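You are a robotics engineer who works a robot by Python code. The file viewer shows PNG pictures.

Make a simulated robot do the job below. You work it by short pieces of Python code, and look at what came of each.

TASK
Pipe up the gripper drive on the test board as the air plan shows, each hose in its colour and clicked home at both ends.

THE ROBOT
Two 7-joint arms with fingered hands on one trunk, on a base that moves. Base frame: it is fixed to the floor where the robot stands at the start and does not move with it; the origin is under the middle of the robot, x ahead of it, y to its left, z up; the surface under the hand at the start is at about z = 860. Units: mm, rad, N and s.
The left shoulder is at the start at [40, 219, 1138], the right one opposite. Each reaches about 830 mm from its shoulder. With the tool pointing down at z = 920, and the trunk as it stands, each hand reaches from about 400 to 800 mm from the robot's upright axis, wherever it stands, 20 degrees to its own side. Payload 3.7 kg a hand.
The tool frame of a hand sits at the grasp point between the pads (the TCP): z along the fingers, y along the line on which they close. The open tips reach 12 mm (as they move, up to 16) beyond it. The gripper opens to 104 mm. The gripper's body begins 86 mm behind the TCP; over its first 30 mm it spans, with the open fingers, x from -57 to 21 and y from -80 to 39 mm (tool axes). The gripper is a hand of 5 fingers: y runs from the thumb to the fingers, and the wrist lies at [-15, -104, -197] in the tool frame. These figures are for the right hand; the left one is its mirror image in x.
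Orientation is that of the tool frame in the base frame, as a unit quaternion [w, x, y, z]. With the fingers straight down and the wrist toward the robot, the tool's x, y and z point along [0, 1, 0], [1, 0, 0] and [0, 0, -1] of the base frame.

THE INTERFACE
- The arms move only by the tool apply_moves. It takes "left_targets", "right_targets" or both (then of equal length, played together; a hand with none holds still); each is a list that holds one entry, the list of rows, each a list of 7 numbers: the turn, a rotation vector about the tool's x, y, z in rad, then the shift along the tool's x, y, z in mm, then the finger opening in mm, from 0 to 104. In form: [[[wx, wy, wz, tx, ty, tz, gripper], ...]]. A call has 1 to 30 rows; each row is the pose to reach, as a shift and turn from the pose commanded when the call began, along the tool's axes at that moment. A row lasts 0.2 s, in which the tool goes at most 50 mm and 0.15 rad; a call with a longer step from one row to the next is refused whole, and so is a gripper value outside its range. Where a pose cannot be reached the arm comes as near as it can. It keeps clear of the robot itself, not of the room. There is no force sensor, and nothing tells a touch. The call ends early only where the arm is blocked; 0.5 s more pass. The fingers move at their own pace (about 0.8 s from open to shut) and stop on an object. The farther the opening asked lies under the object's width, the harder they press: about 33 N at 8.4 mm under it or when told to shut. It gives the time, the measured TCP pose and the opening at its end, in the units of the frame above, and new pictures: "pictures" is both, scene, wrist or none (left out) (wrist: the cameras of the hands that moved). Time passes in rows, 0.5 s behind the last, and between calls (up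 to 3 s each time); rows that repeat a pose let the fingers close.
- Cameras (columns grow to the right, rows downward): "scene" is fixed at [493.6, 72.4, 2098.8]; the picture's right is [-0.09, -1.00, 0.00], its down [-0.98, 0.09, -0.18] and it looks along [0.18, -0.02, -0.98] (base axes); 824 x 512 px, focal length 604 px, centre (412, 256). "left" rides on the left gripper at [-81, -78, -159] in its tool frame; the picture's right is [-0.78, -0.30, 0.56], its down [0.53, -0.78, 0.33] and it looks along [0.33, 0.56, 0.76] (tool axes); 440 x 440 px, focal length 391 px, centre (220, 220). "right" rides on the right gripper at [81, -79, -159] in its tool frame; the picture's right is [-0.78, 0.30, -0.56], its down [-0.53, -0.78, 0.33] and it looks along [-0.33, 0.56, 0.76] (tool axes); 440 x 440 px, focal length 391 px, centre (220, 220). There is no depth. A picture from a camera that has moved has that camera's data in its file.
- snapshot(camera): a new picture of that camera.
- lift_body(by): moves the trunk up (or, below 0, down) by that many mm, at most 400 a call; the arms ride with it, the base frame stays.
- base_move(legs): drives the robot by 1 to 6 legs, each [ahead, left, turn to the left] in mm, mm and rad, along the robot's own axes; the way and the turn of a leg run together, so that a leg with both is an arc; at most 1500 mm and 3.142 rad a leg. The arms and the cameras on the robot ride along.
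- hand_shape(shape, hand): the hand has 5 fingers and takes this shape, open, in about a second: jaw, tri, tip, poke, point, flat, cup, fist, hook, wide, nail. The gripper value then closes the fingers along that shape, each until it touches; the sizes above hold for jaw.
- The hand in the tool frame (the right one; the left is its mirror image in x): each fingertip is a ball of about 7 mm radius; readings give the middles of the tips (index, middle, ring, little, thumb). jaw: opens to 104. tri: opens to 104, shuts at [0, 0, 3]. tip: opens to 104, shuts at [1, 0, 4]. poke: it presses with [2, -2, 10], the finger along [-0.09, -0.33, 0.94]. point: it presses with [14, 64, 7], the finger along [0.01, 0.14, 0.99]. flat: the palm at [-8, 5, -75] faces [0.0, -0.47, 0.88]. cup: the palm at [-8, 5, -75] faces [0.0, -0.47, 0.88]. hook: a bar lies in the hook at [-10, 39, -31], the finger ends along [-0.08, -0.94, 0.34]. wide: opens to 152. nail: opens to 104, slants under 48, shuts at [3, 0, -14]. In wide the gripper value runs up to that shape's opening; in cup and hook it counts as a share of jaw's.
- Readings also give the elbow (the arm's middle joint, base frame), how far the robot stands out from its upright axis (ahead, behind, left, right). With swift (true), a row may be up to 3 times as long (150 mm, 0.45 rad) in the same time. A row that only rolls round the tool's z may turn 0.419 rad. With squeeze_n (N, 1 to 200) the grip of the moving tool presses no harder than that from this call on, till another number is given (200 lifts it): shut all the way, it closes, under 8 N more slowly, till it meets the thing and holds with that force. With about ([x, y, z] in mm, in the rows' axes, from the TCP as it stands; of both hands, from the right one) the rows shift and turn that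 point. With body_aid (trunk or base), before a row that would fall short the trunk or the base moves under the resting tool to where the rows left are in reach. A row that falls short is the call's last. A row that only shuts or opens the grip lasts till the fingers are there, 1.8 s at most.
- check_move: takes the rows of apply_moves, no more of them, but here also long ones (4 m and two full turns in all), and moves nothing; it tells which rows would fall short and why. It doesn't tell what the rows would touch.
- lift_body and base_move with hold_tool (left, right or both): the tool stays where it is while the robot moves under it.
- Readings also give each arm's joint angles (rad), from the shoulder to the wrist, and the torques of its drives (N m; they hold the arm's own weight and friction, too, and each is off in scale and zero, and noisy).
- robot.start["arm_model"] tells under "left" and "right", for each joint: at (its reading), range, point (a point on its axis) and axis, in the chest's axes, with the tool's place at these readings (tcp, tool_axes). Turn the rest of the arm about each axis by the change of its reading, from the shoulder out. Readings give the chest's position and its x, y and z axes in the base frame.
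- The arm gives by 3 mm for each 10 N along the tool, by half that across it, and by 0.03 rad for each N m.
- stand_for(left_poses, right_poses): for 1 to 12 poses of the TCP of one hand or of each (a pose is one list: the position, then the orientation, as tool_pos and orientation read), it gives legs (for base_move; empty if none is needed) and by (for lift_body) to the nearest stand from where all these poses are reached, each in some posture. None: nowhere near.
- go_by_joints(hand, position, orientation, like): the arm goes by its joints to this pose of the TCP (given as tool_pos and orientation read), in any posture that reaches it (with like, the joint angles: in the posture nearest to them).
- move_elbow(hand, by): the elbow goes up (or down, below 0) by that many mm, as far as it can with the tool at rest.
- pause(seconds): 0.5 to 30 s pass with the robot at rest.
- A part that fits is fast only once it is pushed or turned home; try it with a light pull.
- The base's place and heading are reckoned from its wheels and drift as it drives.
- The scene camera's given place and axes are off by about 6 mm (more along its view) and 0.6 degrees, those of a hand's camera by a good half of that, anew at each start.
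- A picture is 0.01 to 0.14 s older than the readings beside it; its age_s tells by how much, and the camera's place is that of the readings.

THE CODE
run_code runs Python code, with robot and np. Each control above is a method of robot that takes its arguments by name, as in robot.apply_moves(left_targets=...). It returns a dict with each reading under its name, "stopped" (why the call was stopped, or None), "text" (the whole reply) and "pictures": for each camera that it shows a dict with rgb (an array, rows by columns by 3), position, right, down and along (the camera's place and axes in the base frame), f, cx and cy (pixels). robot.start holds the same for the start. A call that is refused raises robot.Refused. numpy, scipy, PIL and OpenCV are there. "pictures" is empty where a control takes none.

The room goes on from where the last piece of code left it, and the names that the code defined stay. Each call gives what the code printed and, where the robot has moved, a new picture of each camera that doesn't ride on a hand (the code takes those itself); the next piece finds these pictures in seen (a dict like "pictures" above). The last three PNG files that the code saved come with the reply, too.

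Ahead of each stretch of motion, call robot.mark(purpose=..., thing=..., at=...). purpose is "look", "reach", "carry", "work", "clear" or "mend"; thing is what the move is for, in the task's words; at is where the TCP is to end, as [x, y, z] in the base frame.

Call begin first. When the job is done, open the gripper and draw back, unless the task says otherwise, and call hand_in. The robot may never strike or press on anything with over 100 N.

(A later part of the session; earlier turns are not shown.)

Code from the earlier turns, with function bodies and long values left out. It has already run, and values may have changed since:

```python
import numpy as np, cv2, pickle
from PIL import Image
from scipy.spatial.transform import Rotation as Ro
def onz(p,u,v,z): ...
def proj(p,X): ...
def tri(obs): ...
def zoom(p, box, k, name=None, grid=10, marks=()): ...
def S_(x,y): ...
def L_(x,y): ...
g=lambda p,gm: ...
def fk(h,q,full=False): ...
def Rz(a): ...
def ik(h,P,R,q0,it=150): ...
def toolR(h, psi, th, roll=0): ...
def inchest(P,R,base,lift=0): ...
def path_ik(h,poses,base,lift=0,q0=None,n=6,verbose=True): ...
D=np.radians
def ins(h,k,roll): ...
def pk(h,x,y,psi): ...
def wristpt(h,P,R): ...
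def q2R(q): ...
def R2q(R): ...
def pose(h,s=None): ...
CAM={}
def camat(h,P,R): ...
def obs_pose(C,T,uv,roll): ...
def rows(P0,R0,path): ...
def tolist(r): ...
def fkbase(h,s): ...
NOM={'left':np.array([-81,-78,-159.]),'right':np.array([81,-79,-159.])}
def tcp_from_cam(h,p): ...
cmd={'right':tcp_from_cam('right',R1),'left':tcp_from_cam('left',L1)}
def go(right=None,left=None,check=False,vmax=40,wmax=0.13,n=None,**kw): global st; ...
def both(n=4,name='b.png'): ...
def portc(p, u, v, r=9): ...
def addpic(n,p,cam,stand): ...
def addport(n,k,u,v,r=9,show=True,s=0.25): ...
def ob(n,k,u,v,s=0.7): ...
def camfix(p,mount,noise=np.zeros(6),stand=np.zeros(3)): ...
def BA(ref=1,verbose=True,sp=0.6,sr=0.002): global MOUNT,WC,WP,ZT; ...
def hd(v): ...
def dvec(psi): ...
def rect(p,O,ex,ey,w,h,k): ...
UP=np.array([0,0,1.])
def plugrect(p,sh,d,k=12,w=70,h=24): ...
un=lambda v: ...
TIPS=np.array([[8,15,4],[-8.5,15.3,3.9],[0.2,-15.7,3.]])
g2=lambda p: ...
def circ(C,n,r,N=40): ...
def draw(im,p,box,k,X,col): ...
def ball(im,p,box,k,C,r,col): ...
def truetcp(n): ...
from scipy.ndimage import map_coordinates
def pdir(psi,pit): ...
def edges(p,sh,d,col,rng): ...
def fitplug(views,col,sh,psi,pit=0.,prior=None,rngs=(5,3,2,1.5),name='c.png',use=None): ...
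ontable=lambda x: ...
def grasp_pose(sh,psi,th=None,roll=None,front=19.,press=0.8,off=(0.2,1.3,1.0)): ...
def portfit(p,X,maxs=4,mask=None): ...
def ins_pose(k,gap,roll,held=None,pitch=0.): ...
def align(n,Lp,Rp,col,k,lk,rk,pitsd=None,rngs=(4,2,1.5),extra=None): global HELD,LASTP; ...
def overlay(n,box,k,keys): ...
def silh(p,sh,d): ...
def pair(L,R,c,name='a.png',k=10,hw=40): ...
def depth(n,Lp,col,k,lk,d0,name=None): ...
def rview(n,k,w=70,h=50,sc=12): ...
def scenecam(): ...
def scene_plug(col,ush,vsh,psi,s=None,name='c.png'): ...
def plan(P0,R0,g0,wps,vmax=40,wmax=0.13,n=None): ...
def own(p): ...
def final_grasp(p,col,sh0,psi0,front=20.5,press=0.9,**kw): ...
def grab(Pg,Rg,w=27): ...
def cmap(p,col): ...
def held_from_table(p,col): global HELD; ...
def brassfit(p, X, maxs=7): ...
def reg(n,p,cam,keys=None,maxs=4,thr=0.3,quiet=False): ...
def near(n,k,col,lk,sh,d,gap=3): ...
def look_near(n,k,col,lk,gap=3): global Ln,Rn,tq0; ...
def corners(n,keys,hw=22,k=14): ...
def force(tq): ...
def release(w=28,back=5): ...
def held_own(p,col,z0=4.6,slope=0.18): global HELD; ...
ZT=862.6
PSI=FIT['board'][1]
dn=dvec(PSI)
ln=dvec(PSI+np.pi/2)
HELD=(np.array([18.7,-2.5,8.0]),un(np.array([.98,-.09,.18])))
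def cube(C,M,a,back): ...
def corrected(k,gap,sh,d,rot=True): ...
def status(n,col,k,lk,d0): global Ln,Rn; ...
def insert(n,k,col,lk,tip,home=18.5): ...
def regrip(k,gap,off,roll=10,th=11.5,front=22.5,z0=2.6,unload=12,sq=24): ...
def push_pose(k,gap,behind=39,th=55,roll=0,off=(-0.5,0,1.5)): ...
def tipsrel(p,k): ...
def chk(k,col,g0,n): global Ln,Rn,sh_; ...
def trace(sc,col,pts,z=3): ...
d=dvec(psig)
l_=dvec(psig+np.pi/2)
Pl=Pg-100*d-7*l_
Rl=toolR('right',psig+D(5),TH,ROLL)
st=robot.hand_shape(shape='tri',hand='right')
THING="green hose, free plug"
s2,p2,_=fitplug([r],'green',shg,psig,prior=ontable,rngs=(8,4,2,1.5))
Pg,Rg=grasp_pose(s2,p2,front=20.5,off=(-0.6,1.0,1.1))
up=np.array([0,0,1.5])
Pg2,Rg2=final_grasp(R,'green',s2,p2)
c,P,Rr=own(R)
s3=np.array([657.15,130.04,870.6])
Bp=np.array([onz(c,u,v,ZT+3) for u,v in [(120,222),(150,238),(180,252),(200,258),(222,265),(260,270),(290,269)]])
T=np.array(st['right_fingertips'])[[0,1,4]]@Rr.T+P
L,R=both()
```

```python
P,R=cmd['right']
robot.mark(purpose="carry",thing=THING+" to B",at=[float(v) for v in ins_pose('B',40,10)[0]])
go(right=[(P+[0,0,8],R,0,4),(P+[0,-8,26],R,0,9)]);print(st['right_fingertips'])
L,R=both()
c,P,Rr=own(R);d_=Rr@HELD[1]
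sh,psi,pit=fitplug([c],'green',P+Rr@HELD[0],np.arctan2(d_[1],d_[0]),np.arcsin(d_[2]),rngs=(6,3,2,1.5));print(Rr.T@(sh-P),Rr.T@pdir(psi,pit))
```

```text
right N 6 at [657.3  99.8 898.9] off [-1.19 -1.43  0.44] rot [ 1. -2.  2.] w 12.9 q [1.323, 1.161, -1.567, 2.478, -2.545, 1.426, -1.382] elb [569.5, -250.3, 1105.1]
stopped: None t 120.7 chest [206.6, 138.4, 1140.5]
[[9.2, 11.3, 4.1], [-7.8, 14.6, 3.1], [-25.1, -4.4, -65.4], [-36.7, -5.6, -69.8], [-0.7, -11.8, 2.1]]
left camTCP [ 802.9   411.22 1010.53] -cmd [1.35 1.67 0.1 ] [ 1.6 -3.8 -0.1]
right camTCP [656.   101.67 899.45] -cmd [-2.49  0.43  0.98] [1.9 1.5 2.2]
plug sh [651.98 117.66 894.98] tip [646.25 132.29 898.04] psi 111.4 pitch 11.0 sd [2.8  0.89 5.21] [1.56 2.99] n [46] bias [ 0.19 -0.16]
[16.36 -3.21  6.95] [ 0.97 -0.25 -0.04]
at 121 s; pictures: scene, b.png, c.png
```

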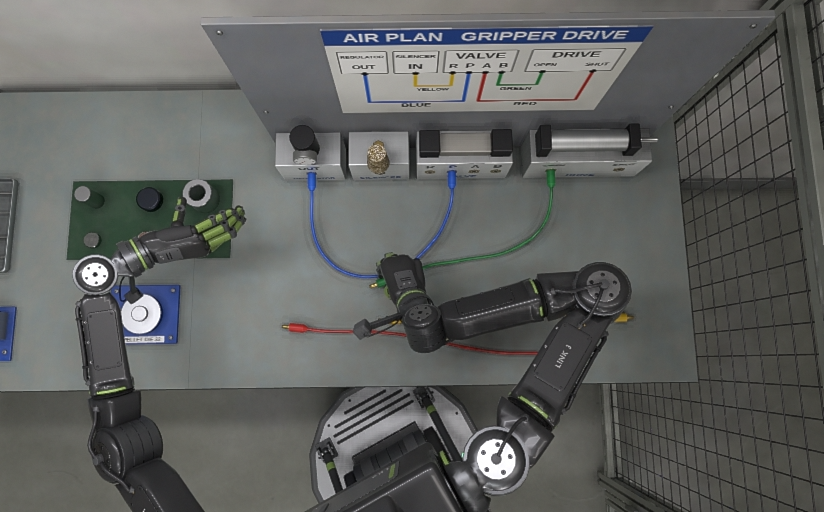

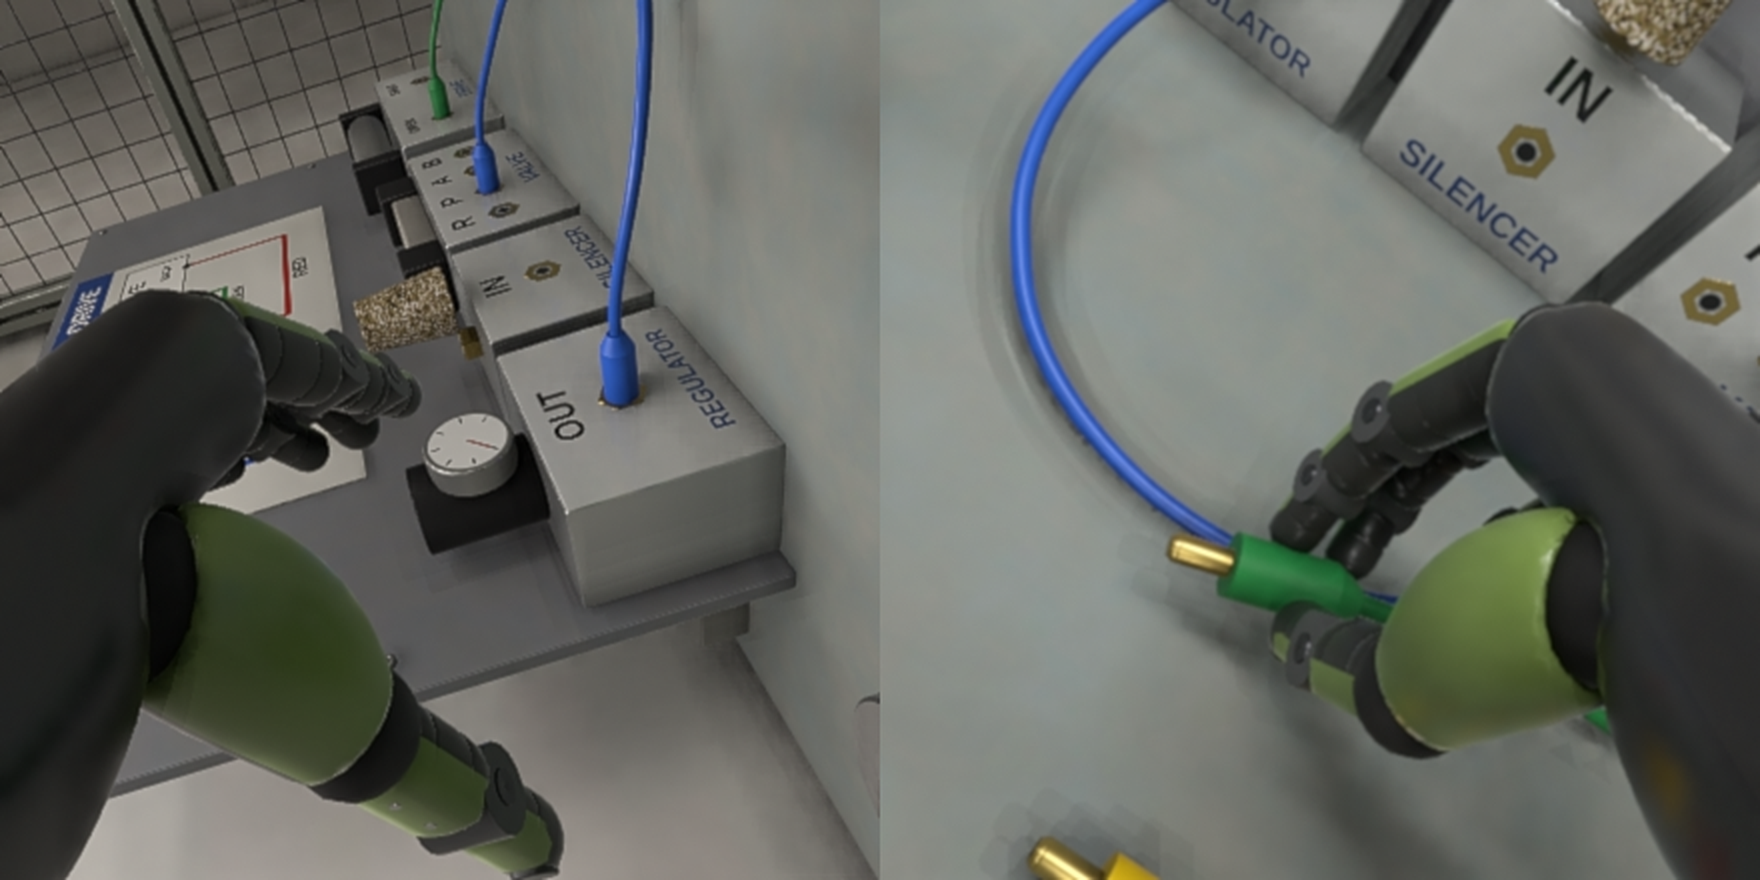

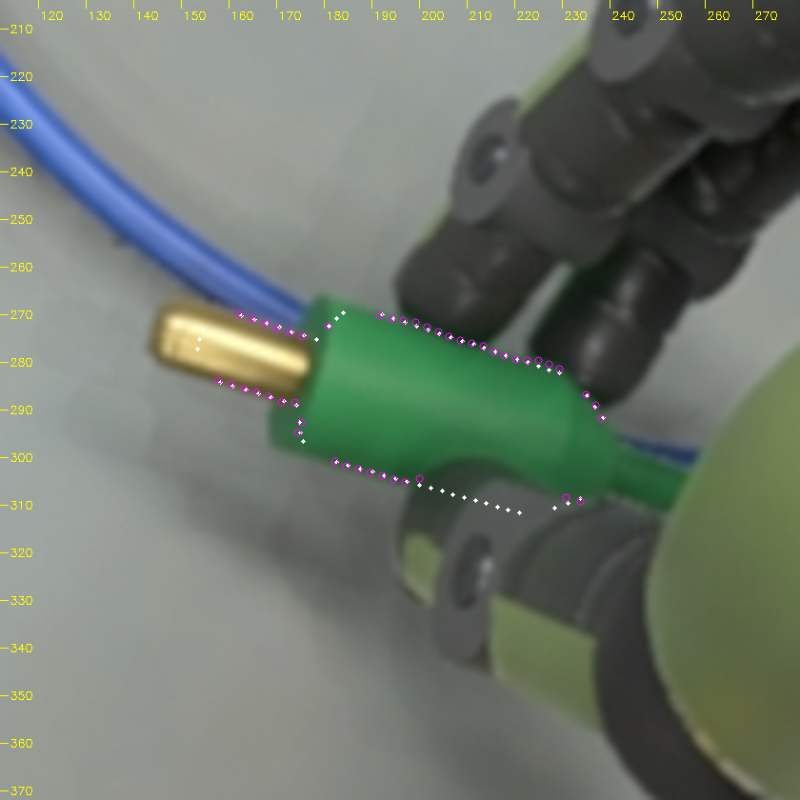

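```python
import io,contextlib
def multifit(views,col,P,Rr,starts,prior=None):
    best=[]
    for s_t,d_t in starts:
        d_=Rr@un(np.array(d_t,float))
        with contextlib.redirect_stdout(io.StringIO()):
            sh,psi,pit=fitplug(views,col,P+Rr@np.array(s_t,float),np.arctan2(d_[1],d_[0]),np.arcsin(d_[2]),rngs=(5,3,2,1.5),name=None,prior=prior)
        n=0
        for p in views:
            uv=proj(p,silh(p,sh,pdir(psi,pit))[0]);n+=sum(abs((uv[i]-e)@nn)<0.8 for i,e,nn in edges(p,sh,pdir(psi,pit),col,1.5))
        best.append((n,sh,psi,pit));print(n,Rr.T@(sh-P),Rr.T@pdir(psi,pit))
    return max(best,key=lambda b:b[0])[1:]
sh,psi,pit=multifit([c],'green',P,Rr,[([x,y,z],[1,-.2,s]) for x,y,z in[(20,-3.5,6),(20.5,-4,4),(19,-3,8),(21,-5,2)] for s in (0.05,0.18)])
sh,psi,pit=fitplug([c],'green',sh,psi,pit,rngs=(2,1.5));HELD=(Rr.T@(sh-P),Rr.T@pdir(psi,pit));print(HELD)
T=np.array(st['right_fingertips'])[[0,1,4]]-HELD[0];a=T@HELD[1];rr=T-np.outer(a,HELD[1]);print(a,np.linalg.norm(rr,axis=1),rr)
```

```text
49 [20.57 -4.17  6.95] [ 0.98 -0.18  0.12]
49 [20.44 -3.99  7.36] [ 0.97 -0.18  0.13]
50 [20.62 -4.24  6.8 ] [ 0.98 -0.18  0.12]
49 [20.53 -4.11  7.09] [ 0.97 -0.18  0.13]
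49 [20.47 -4.04  7.25] [ 0.97 -0.18  0.13]
49 [20.38 -3.91  7.55] [ 0.97 -0.18  0.13]
50 [20.66 -4.29  6.67] [ 0.98 -0.19  0.12]
49 [20.58 -4.18  6.93] [ 0.98 -0.18  0.12]
plug sh [650.66 121.67 895.43] tip [646.1  137.   895.96] psi 106.6 pitch 1.9 sd [2.14 0.42 4.09] [1.46 3.01] n [53] bias [ 0.07 -0.01]
(array([20.5 , -4.08,  7.17]), array([ 0.97, -0.18,  0.13]))
[-14.22 -31.53 -19.89] [13.09 13.13 11.79] [[  2.56  12.77  -1.28]
 [  2.44  12.9   -0.1 ]
 [ -1.81 -11.37  -2.56]]
at 121 s; pictures: c.png
```

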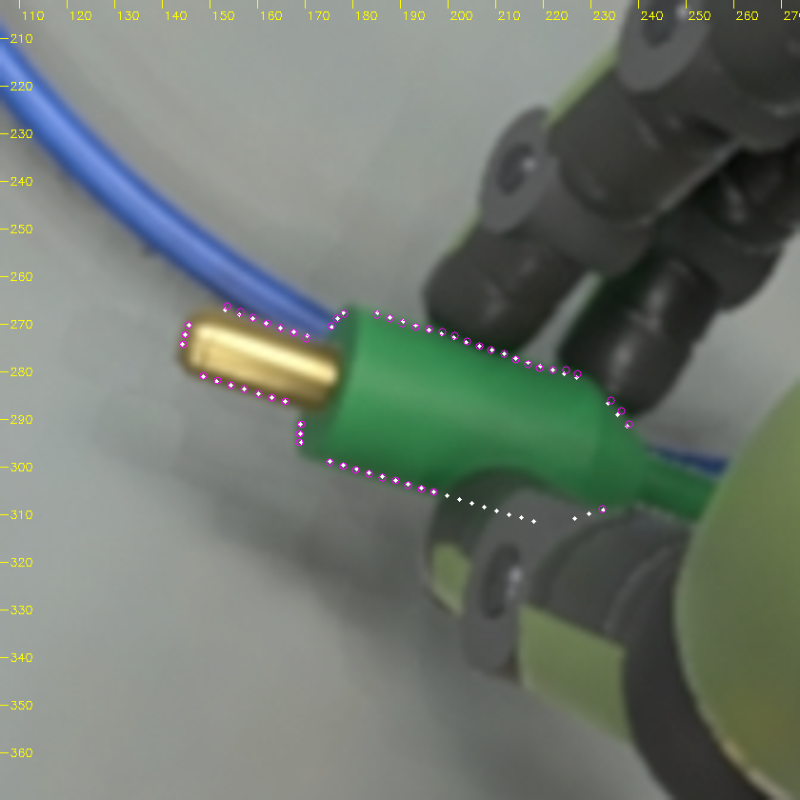

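```python
def camfront(P,R,k): return ((cube(P+R@NOM['right'],R@CAM['right'][1],11,13)-WP[k])@dn).max()
for roll in (10,0,16):
    Ph,Rh=ins_pose('B',-16,roll);print(roll,'cam front',camfront(Ph,Rh,'B'),'cam z',(Ph+Rh@NOM['right'])[2],Rh.round(2).tolist())
Ps,Rs=ins_pose('B',40,10);P,R=cmd['right']
Wm=(np.array([690,-30,935.]),Ro.from_matrix([R,Rs]).mean(weights=[.55,.45]).as_matrix(),0)
Wn=(Ps-25*dn+[0,0,10],Rs,0)
go(right=[Wm,Wn,(Ps,Rs,0,12)],check=True,vmax=30)
```

```text
10 cam front 73.07163338638037 cam z 1093.1490504409305 [[0.96, -0.26, 0.14], [-0.28, -0.95, 0.13], [0.1, -0.17, -0.98]]
0 cam front 73.0716333863804 cam z 1084.0705709831957 [[0.96, -0.26, 0.12], [-0.26, -0.97, -0.04], [0.13, 0.0, -0.99]]
16 cam front 73.07163338638053 cam z 1095.9619227195863 [[0.96, -0.26, 0.15], [-0.29, -0.93, 0.24], [0.07, -0.27, -0.96]]
19 every row is in reach
right fingertips at the last pose, as now bent (base frame): [[786.0, -148.0, 912.0], [769.0, -146.0, 911.0], [748.0, -132.0, 979.0], [736.0, -128.0, 983.0], [782.0, -123.0, 917.0]]
at 121 s; pictures: scene
```

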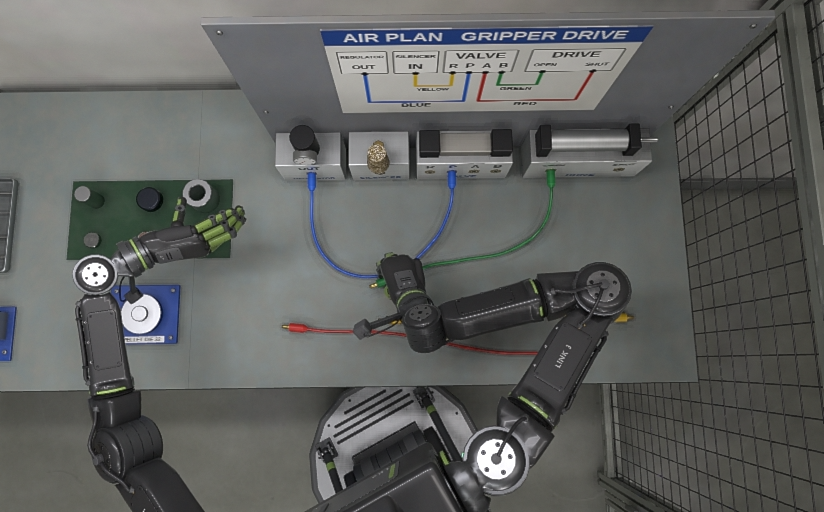

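```python
Ps,Rs=ins_pose('B',40,10,pitch=D(1.5))
go(right=[Wm,(Ps-25*dn+[0,0,10],Rs,0),(Ps,Rs,0,12)],vmax=30)
L,R=both(5);print(st['right_fingertips'])
```

```text
right N 19 at [ 779.9 -136.8  916.4] off [-0.49 -1.54  0.78] rot [-9. -1.  6.] w 11.7 q [1.346, 1.239, -1.346, 1.717, -1.96, 1.974, -0.459] elb [554.3, -268.1, 1122.2]
stopped: None t 125.6 chest [207.2, 138.6, 1144.1]
left camTCP [ 803.    411.11 1010.5 ] -cmd [1.45 1.57 0.07] [ 1.7 -3.7 -0.1]
right camTCP [ 779.92 -137.15  916.13] -cmd [-0.47 -1.89  0.51] [-6.4 -1.1  5. ]
[[9.2, 11.3, 4.1], [-8.8, 12.9, 3.4], [-24.7, -3.9, -65.6], [-36.7, -5.6, -69.8], [0.7, -12.1, 2.1]]
at 126 s; pictures: scene, b.png
```

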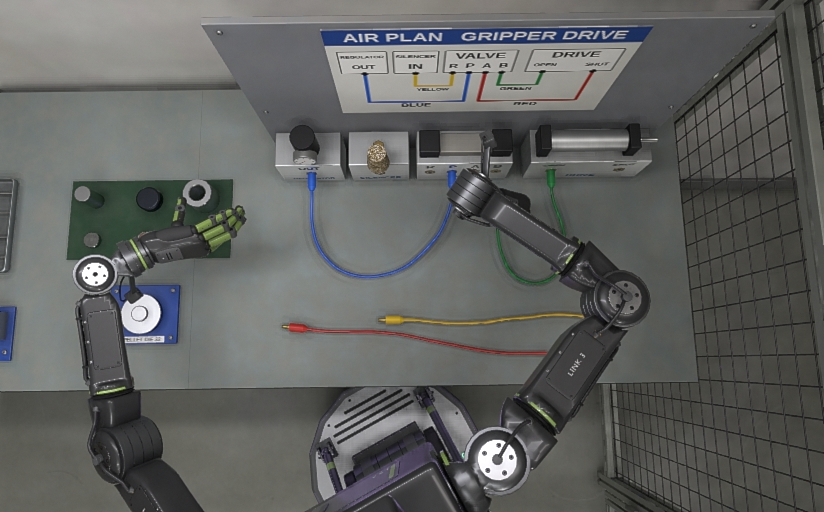

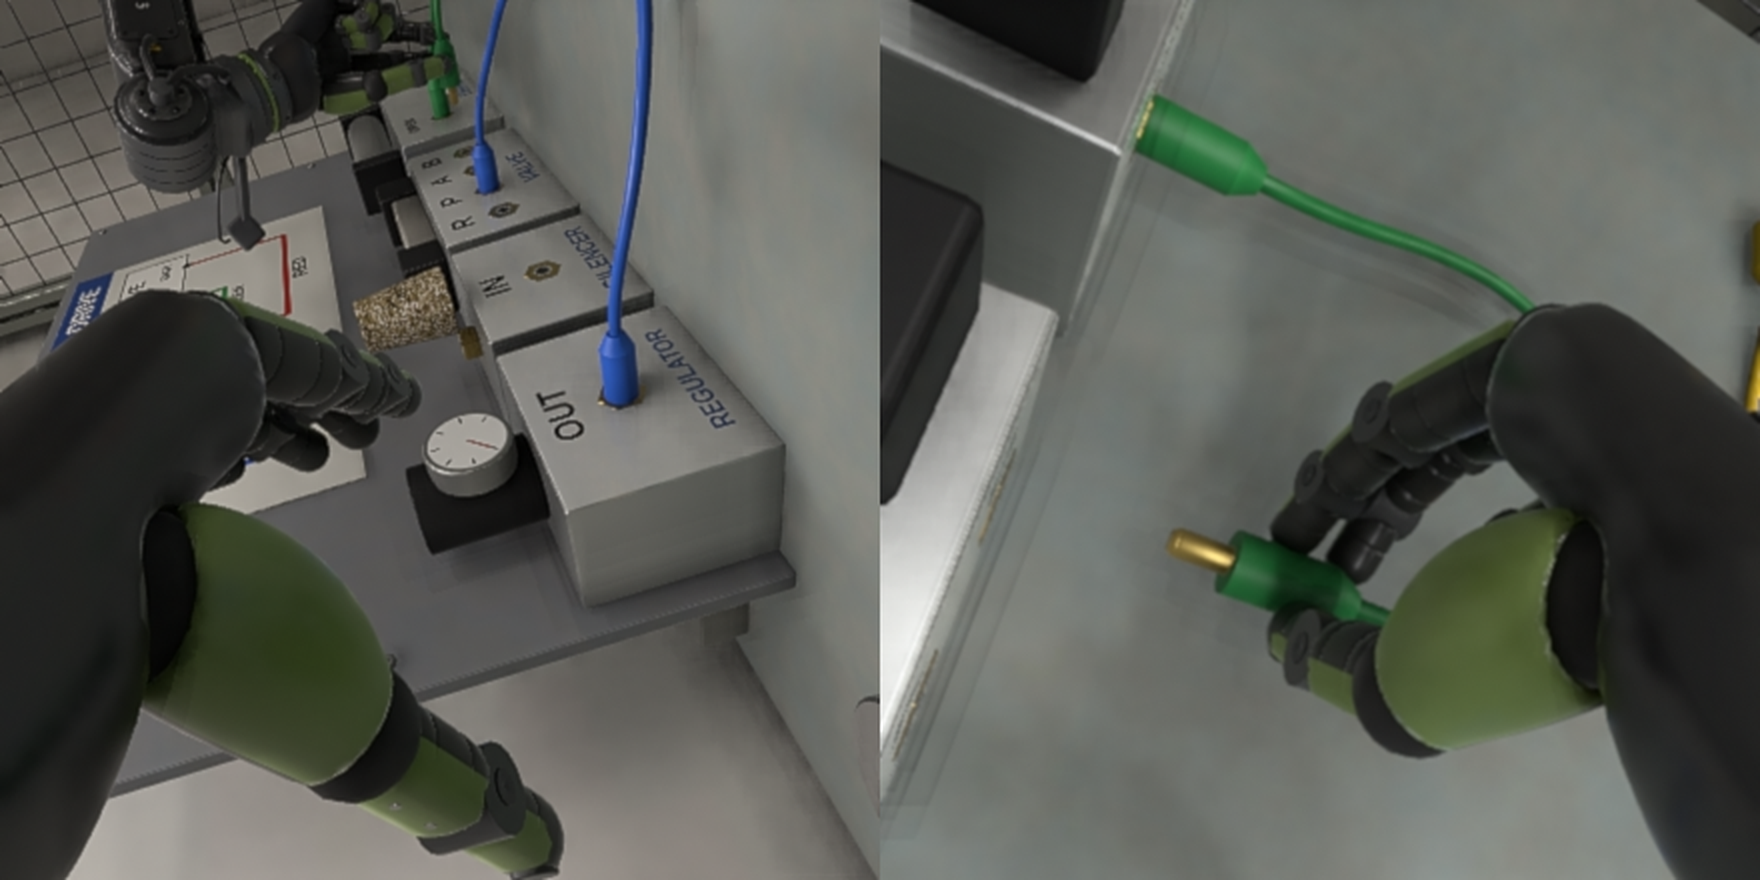

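```python
l=reg('Lg17',L,'left',['IN','R'],maxs=3);r=reg('Rg17',R,'right',['A','B'],maxs=6,thr=0.35)
P,Rr=truetcp('Rg17');print(P-cmd['right'][0])
sh,psi,pit=multifit([r,l],'green',P,Rr,[([x,y,z],[1,yy,s]) for x,y,z in[(20.5,-3,7),(20.5,-2,9)] for s in (0.12,0.2) for yy in (-.1,-.16)])
sh,psi,pit=fitplug([r,l],'green',sh,psi,pit,rngs=(2,1.5))
Image.fromarray(np.hstack([overlay('Rg17',[0,200,120,400],5,['A','B']),overlay('Lg17',[205,15,255,115],10,['A','B','R'])])).save('a.png')
```

```text
  Lg17 IN [271.36 135.37] q 0.08 shift [ 0.2  -0.63] 
  Lg17 R [251.8  105.01] q 0.08 shift [ 0.13 -0.72] 
Lg17 ports ['IN', 'R'] corr [ 0.26  0.02  0.18 -0.39 -0.3   0.93] cost 0.3
Rg17 ports [] corr [0. 0. 0. 0. 0. 0.] cost 0.0
[-0.47 -1.89  0.51]
86 [20.65 -3.41  8.19] [ 0.98 -0.13  0.14]
86 [20.65 -3.4   8.2 ] [ 0.98 -0.13  0.14]
86 [20.65 -3.41  8.2 ] [ 0.98 -0.13  0.14]
86 [20.65 -3.41  8.2 ] [ 0.98 -0.13  0.14]
86 [20.65 -3.4   8.2 ] [ 0.98 -0.13  0.14]
86 [20.65 -3.41  8.2 ] [ 0.98 -0.13  0.14]
86 [20.65 -3.4   8.2 ] [ 0.98 -0.13  0.14]
86 [20.65 -3.41  8.2 ] [ 0.98 -0.13  0.14]
plug sh [ 801.82 -138.46  911.23] tip [ 817.7  -140.4   911.38] psi -7.0 pitch 0.6 sd [0.1  0.06 0.19] [0.28 0.78] n [54, 43] bias [-0.16 -0.32 -0.39 -0.23]
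at 126 s; pictures: c.png, a.png
```

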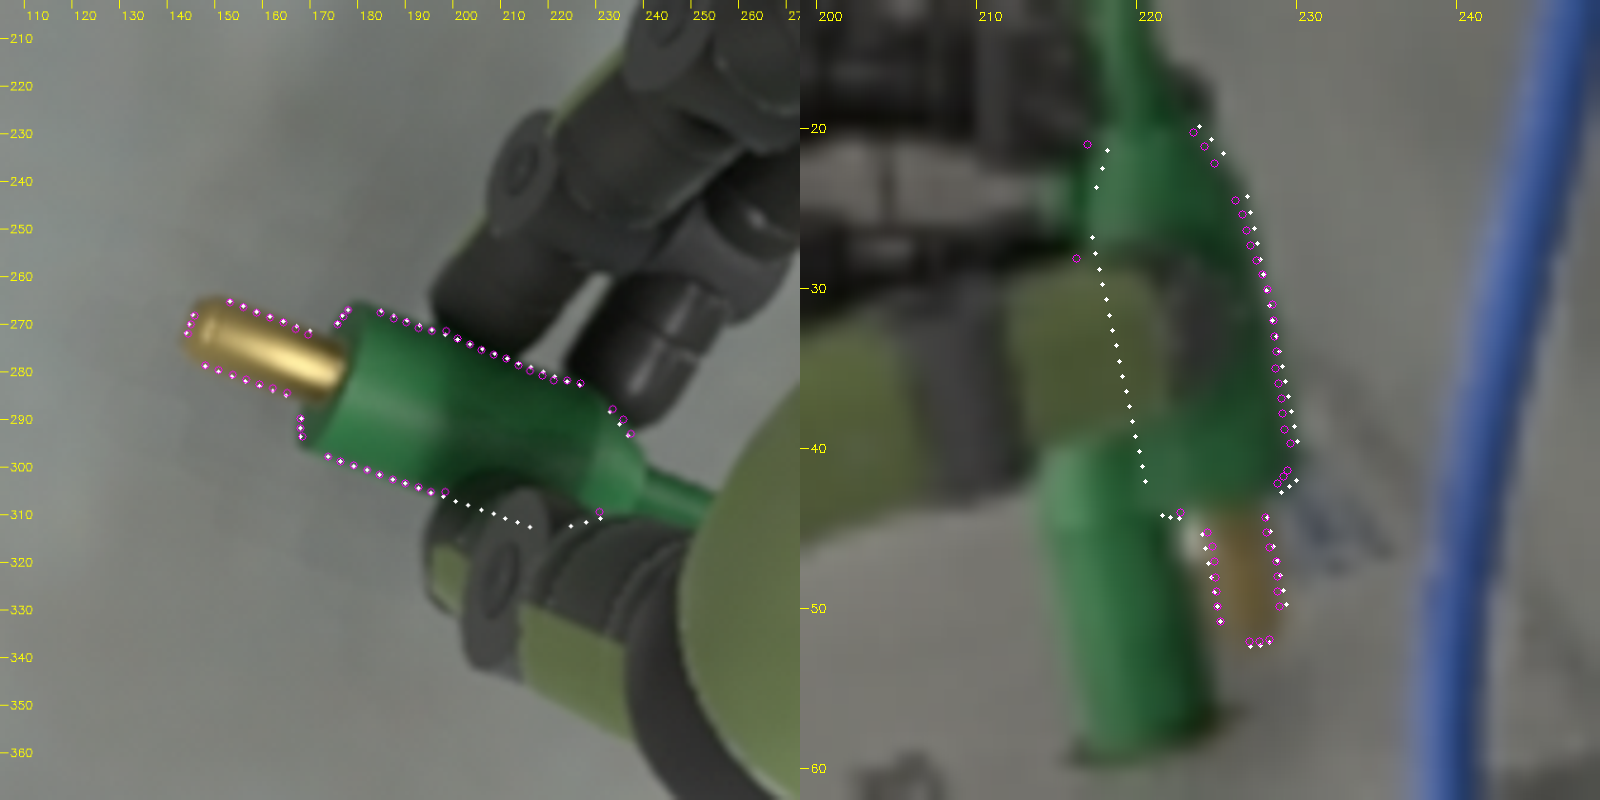

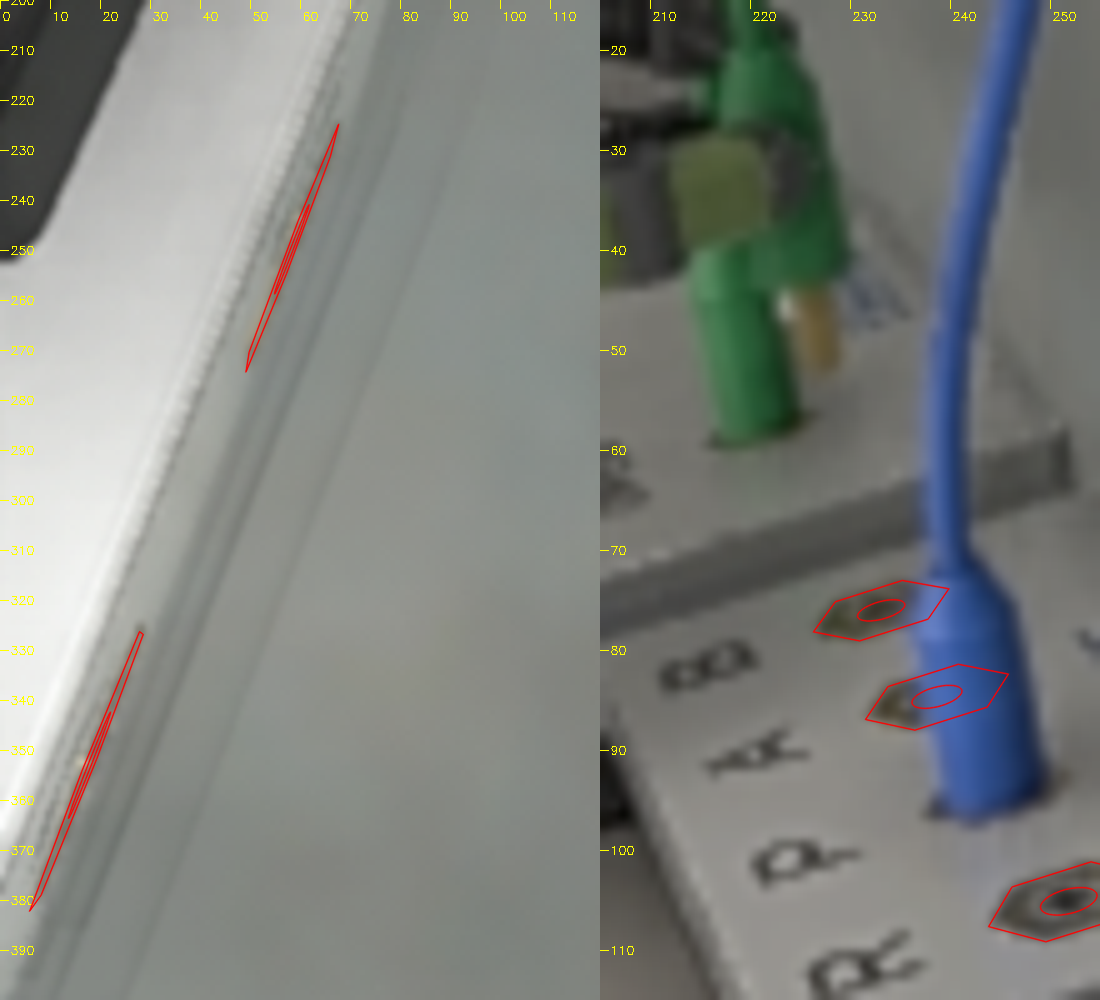

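```python
c,P,Rr=own(R);print('own',P-cmd['right'][0])
def seated(c,col,k,name=None):
    s,ps,pt=fitplug([c],col,WP[k],PSI,D(2),prior=lambda x:[(x[2]-WP[k][2]-.1)/.1,(x[4]-D(2))/.02],rngs=(4,2,1.5),name=name,use=lambda j,e:silh(c,WP[k],dn)[2][e[0]] in(0,3))
    v=s-WP[k];print(k,'seated seen at fwd %.2f left %.2f'%(v@dn,v@ln));return v
v=seated(c,'green','OPEN','c.png')
m=cmap(c,'brass')
import matplotlib;matplotlib.use('Agg');import matplotlib.pyplot as plt
fig,ax=plt.subplots(2,1,figsize=(10,6))
for a,k in zip(ax,('B','A')):
    t=np.arange(-20,20.1,.25);pr=[]
    for f in np.arange(-2,2.1,.25):
        uv=proj(c,WP[k]+np.outer(t,ln)+f*dn)-.5;pr.append(map_coordinates(m,[uv[:,1],uv[:,0]],order=1))
    a.plot(t,np.mean(pr,0));a.grid();a.set_title(k)
    hx=proj(c,np.array([WP[k]+12.3*(np.sin(q)*ln+np.cos(q)*UP) for q in np.arange(6)*np.pi/3]));u0=proj(c,WP[k]);e=proj(c,WP[k]+ln)-u0
    for q in (hx-u0)@e/(e@e): a.axvline(q,color='r')
plt.savefig('a.png')
```

```text
own [-0.48 -1.71  0.65]
plug sh [ 848.41 -252.12  911.9 ] tip [ 864.35 -253.37  912.42] psi -4.5 pitch 1.9 sd [0.18 0.13 0.1 ] [0.95 1.14] n [46] bias [-0.14  0.  ]
OPEN seated seen at fwd -0.55 left 0.52
Traceback (most recent call last):
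  File "code90", line 7, in <module>
    import matplotlib;matplotlib.use('Agg');import matplotlib.pyplot as plt
    ^^^^^^^^^^^^^^^^^
ModuleNotFoundError: No module named 'matplotlib'
at 126 s; pictures: c.png
```

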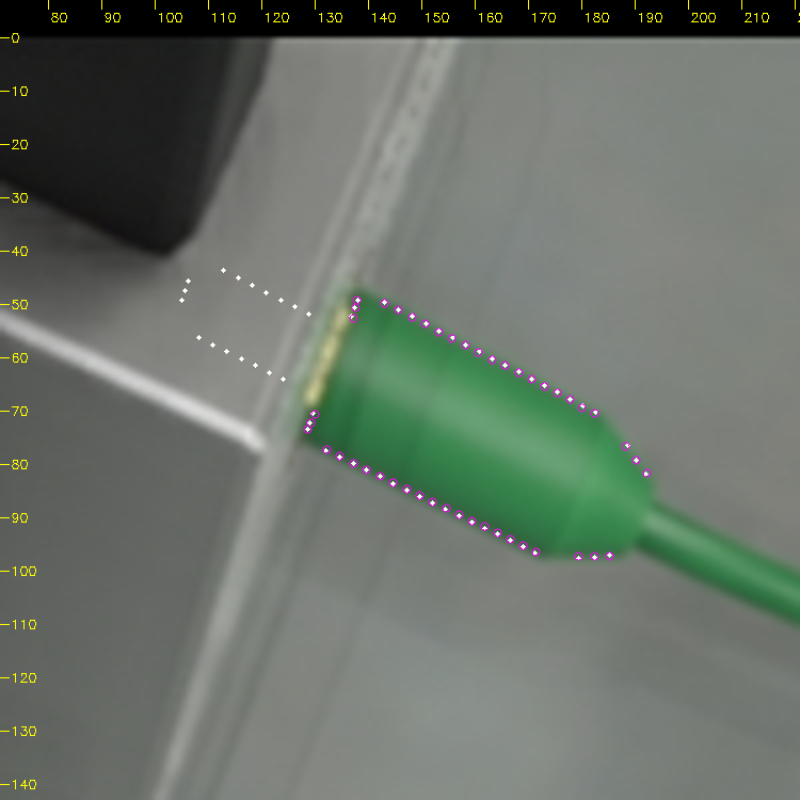

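```python
def edgeon(c,k):
    m=cmap(c,'brass');t=np.arange(-20,20.1,.25);pr=[]
    for f in np.arange(-2,2.1,.25):
        uv=proj(c,WP[k]+np.outer(t,ln)+f*dn)-.5;pr.append(map_coordinates(m,[uv[:,1],uv[:,0]],order=1,mode='nearest'))
    pr=np.mean(pr,0);pr-=np.median(np.r_[pr[:16],pr[-16:]]);print(k,np.round(pr[::4]).astype(int).tolist(),'centroid %.2f'%((np.clip(pr-1,0,None)*t).sum()/np.clip(pr-1,0,None).sum()))
    hx=proj(c,np.array([WP[k]+12.3*(np.sin(q)*ln+np.cos(q)*UP) for q in np.arange(6)*np.pi/3]));u0=proj(c,WP[k]);e=proj(c,WP[k]+ln)-u0;print(np.sort((hx-u0)@e/(e@e)).round(1))
edgeon(c,'B');edgeon(c,'A')
sh,psi,pit=fitplug([c,l],'green',sh,psi,pit,rngs=(2,1.5),name=None);d=pdir(psi,pit);HELD=(Rr.T@(sh-P),Rr.T@d);tip=sh+16*d-WP['B']
print('tip gap %.1f left %.2f up %.2f'%(-tip@dn,tip@ln,tip[2]))
P1,R1=corrected('B',3,sh,d);print(camfront(P1,R1,'B'),camfront(P1+19*dn,R1,'B'))
```

```text
B [-1, -1, -1, -1, 0, 0, -1, -1, 0, 0, 1, 0, 1, 1, 0, 1, 1, 3, 3, 2, 2, 2, 3, 3, 3, 3, 4, 4, 5, 4, 2, 0, -1, -1, -1, 0, 0, 1, 1, 1, 1] centroid 4.33
[-11.9  -9.   -2.5   2.3  10.   11.7]
A [1, 1, 1, 1, 1, 1, 1, 1, 1, 2, 3, 4, 4, 3, 3, 3, 4, 4, 3, 2, 5, 4, 4, 3, 3, 2, 2, 2, 1, 1, 1, -1, -1, -1, -1, 0, -1, -1, -2, -3, -2] centroid -2.92
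[-10.4 -10.3  -0.5   0.6  10.2  11.6]
plug sh [ 801.78 -138.31  911.25] tip [ 817.66 -140.24  911.39] psi -7.0 pitch 0.5 sd [0.1  0.06 0.19] [0.28 0.78] n [54, 43] bias [-0.15 -0.31 -0.39 -0.23]
tip gap 40.2 left -2.87 up -0.41
42.74439782803001 61.74439782803
at 126 s; pictures: none, as the robot has not moved
```

```python
THING="green hose plug"
tip=near('g18','B','green',['IN','R'],sh,d)
c,P,Rr=own(Rn);v=seated(c,'green','OPEN')
```

```text
right N 6 at [ 815.6 -136.7  916.9] off [-1.8   0.86  1.59] rot [-5.  3.  5.] w 11.1 q [1.361, 1.182, -1.351, 1.585, -2.028, 1.922, -0.59] elb [564.6, -257.1, 1120.0]
stopped: None t 127.1 chest [207.4, 138.7, 1144.1]
left camTCP [ 803.09  411.1  1010.49] -cmd [1.54 1.56 0.06] [ 1.7 -3.6 -0.2]
right camTCP [ 816.39 -138.44  914.81] -cmd [-1.01 -0.88 -0.49] [-5.7 -2.9  6.6]
Lg18 ports ['IN', 'R'] corr [ 0.23  0.    0.18 -0.36 -0.28  0.83] cost 0.2
plug sh [ 838.08 -137.14  911.12] tip [ 854.05 -138.08  910.79] psi -3.4 pitch -1.2 sd [0.18 0.09 0.36] [0.38 1.23] n [43, 45] bias [-0.13 -0.32 -0.12  0.19]
held [20.59 -3.81  8.49] | tip gap 4.1 left 2.21 up -1.01 | yaw 1.2 pitch -1.2 tcp-cmd [-1.4  -0.01  0.55]
plug sh [ 847.94 -251.99  911.89] tip [ 863.89 -253.18  912.46] psi -4.3 pitch 2.0 sd [0.52 0.22 0.1 ] [1.1  1.14] n [32] bias [-0.17  0.  ]
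OPEN seated seen at fwd -1.03 left 0.61
at 127 s; pictures: scene, b.png, c.png, a.png
```

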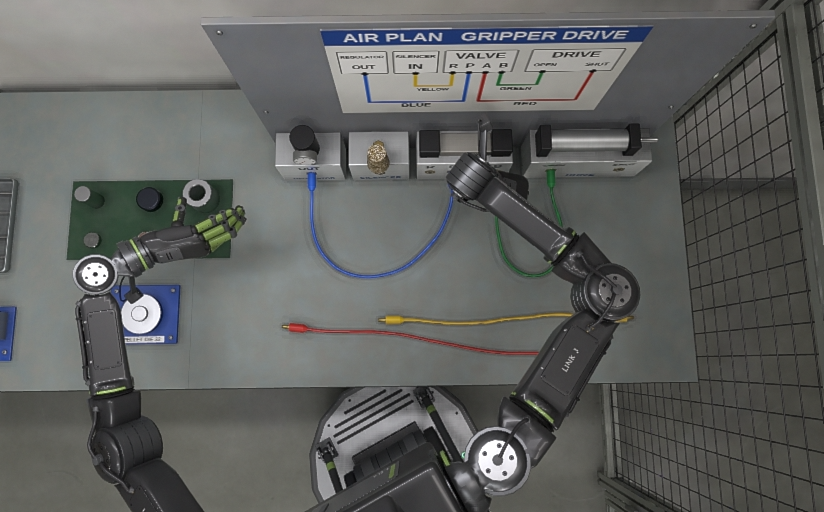

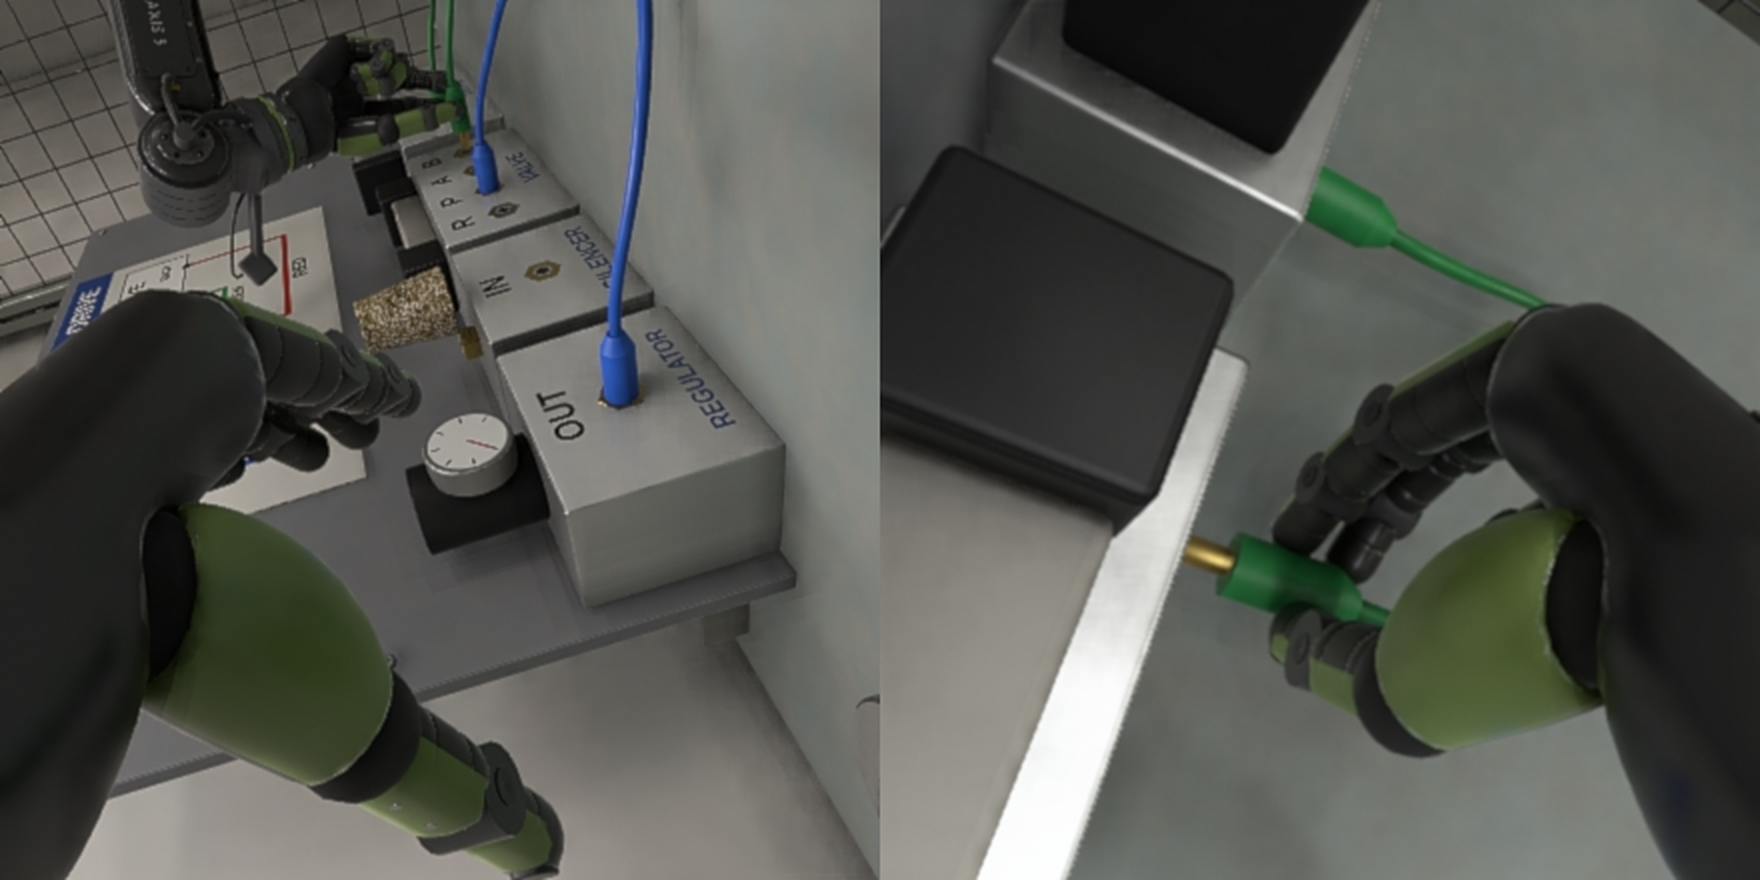

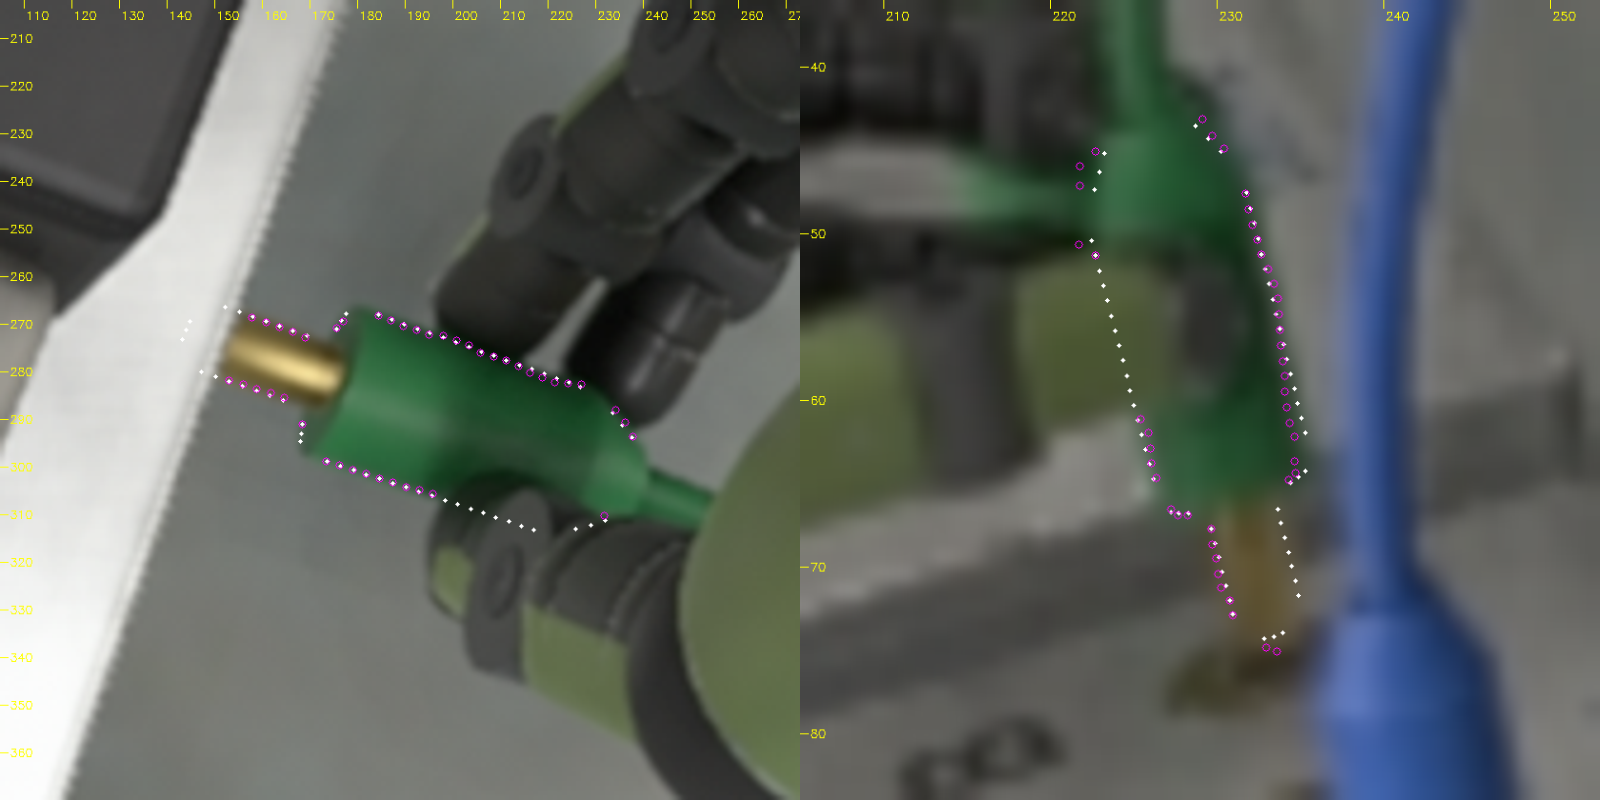

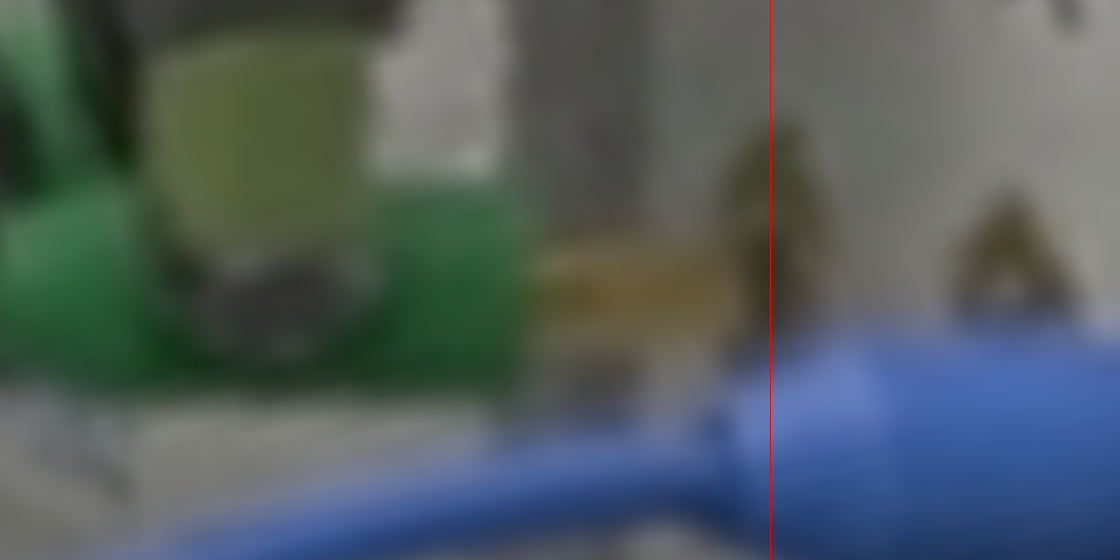

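```python
P,R=cmd['right'];cc=-1.45*ln+0.9*UP
go(right=[(P+cc+0.7*dn,R,0,1.5),(P+cc+11.5*dn,R,0,3)])
gp,F=status('g19','green','B',['IN','R'],8)
```

```text
right N 7 at [ 827.1 -139.7  917. ] off [-1.64  0.23  0.79] rot [-9.  1.  5.] w 11.1 q [1.37, 1.159, -1.353, 1.524, -2.042, 1.915, -0.63] elb [568.1, -249.3, 1120.1]
stopped: None t 128.9 chest [206.4, 138.7, 1144.9]
left camTCP [ 802.64  410.85 1010.73] -cmd [1.08 1.31 0.3 ] [ 1.8 -4.  -0.5]
right camTCP [ 827.25 -141.3   918.18] -cmd [-1.49 -1.37  1.97] [-5.9  0.9  5.6]
tips [9.2, 12.2, 4.2] [-9.1, 13.2, 2.4] [-1.9, -12.1, 1.9] force fwd,left,up [5.7 1.4 0.4] TCP to face 30.7 cam front 52.6
Lg19 ports ['IN', 'R'] corr [ 0.22  0.01  0.18 -0.38 -0.28  0.8 ] cost 0.2
plug sh [ 845.87 -139.64  912.54] tip [ 861.8  -140.92  911.82] psi -4.6 pitch -2.6 sd [0.38 0.16 0.39] [0.57 1.46] n [34] bias [0.17 0.  ]
sleeve gap 12.1
at 129 s; pictures: scene, b.png, a.png
```

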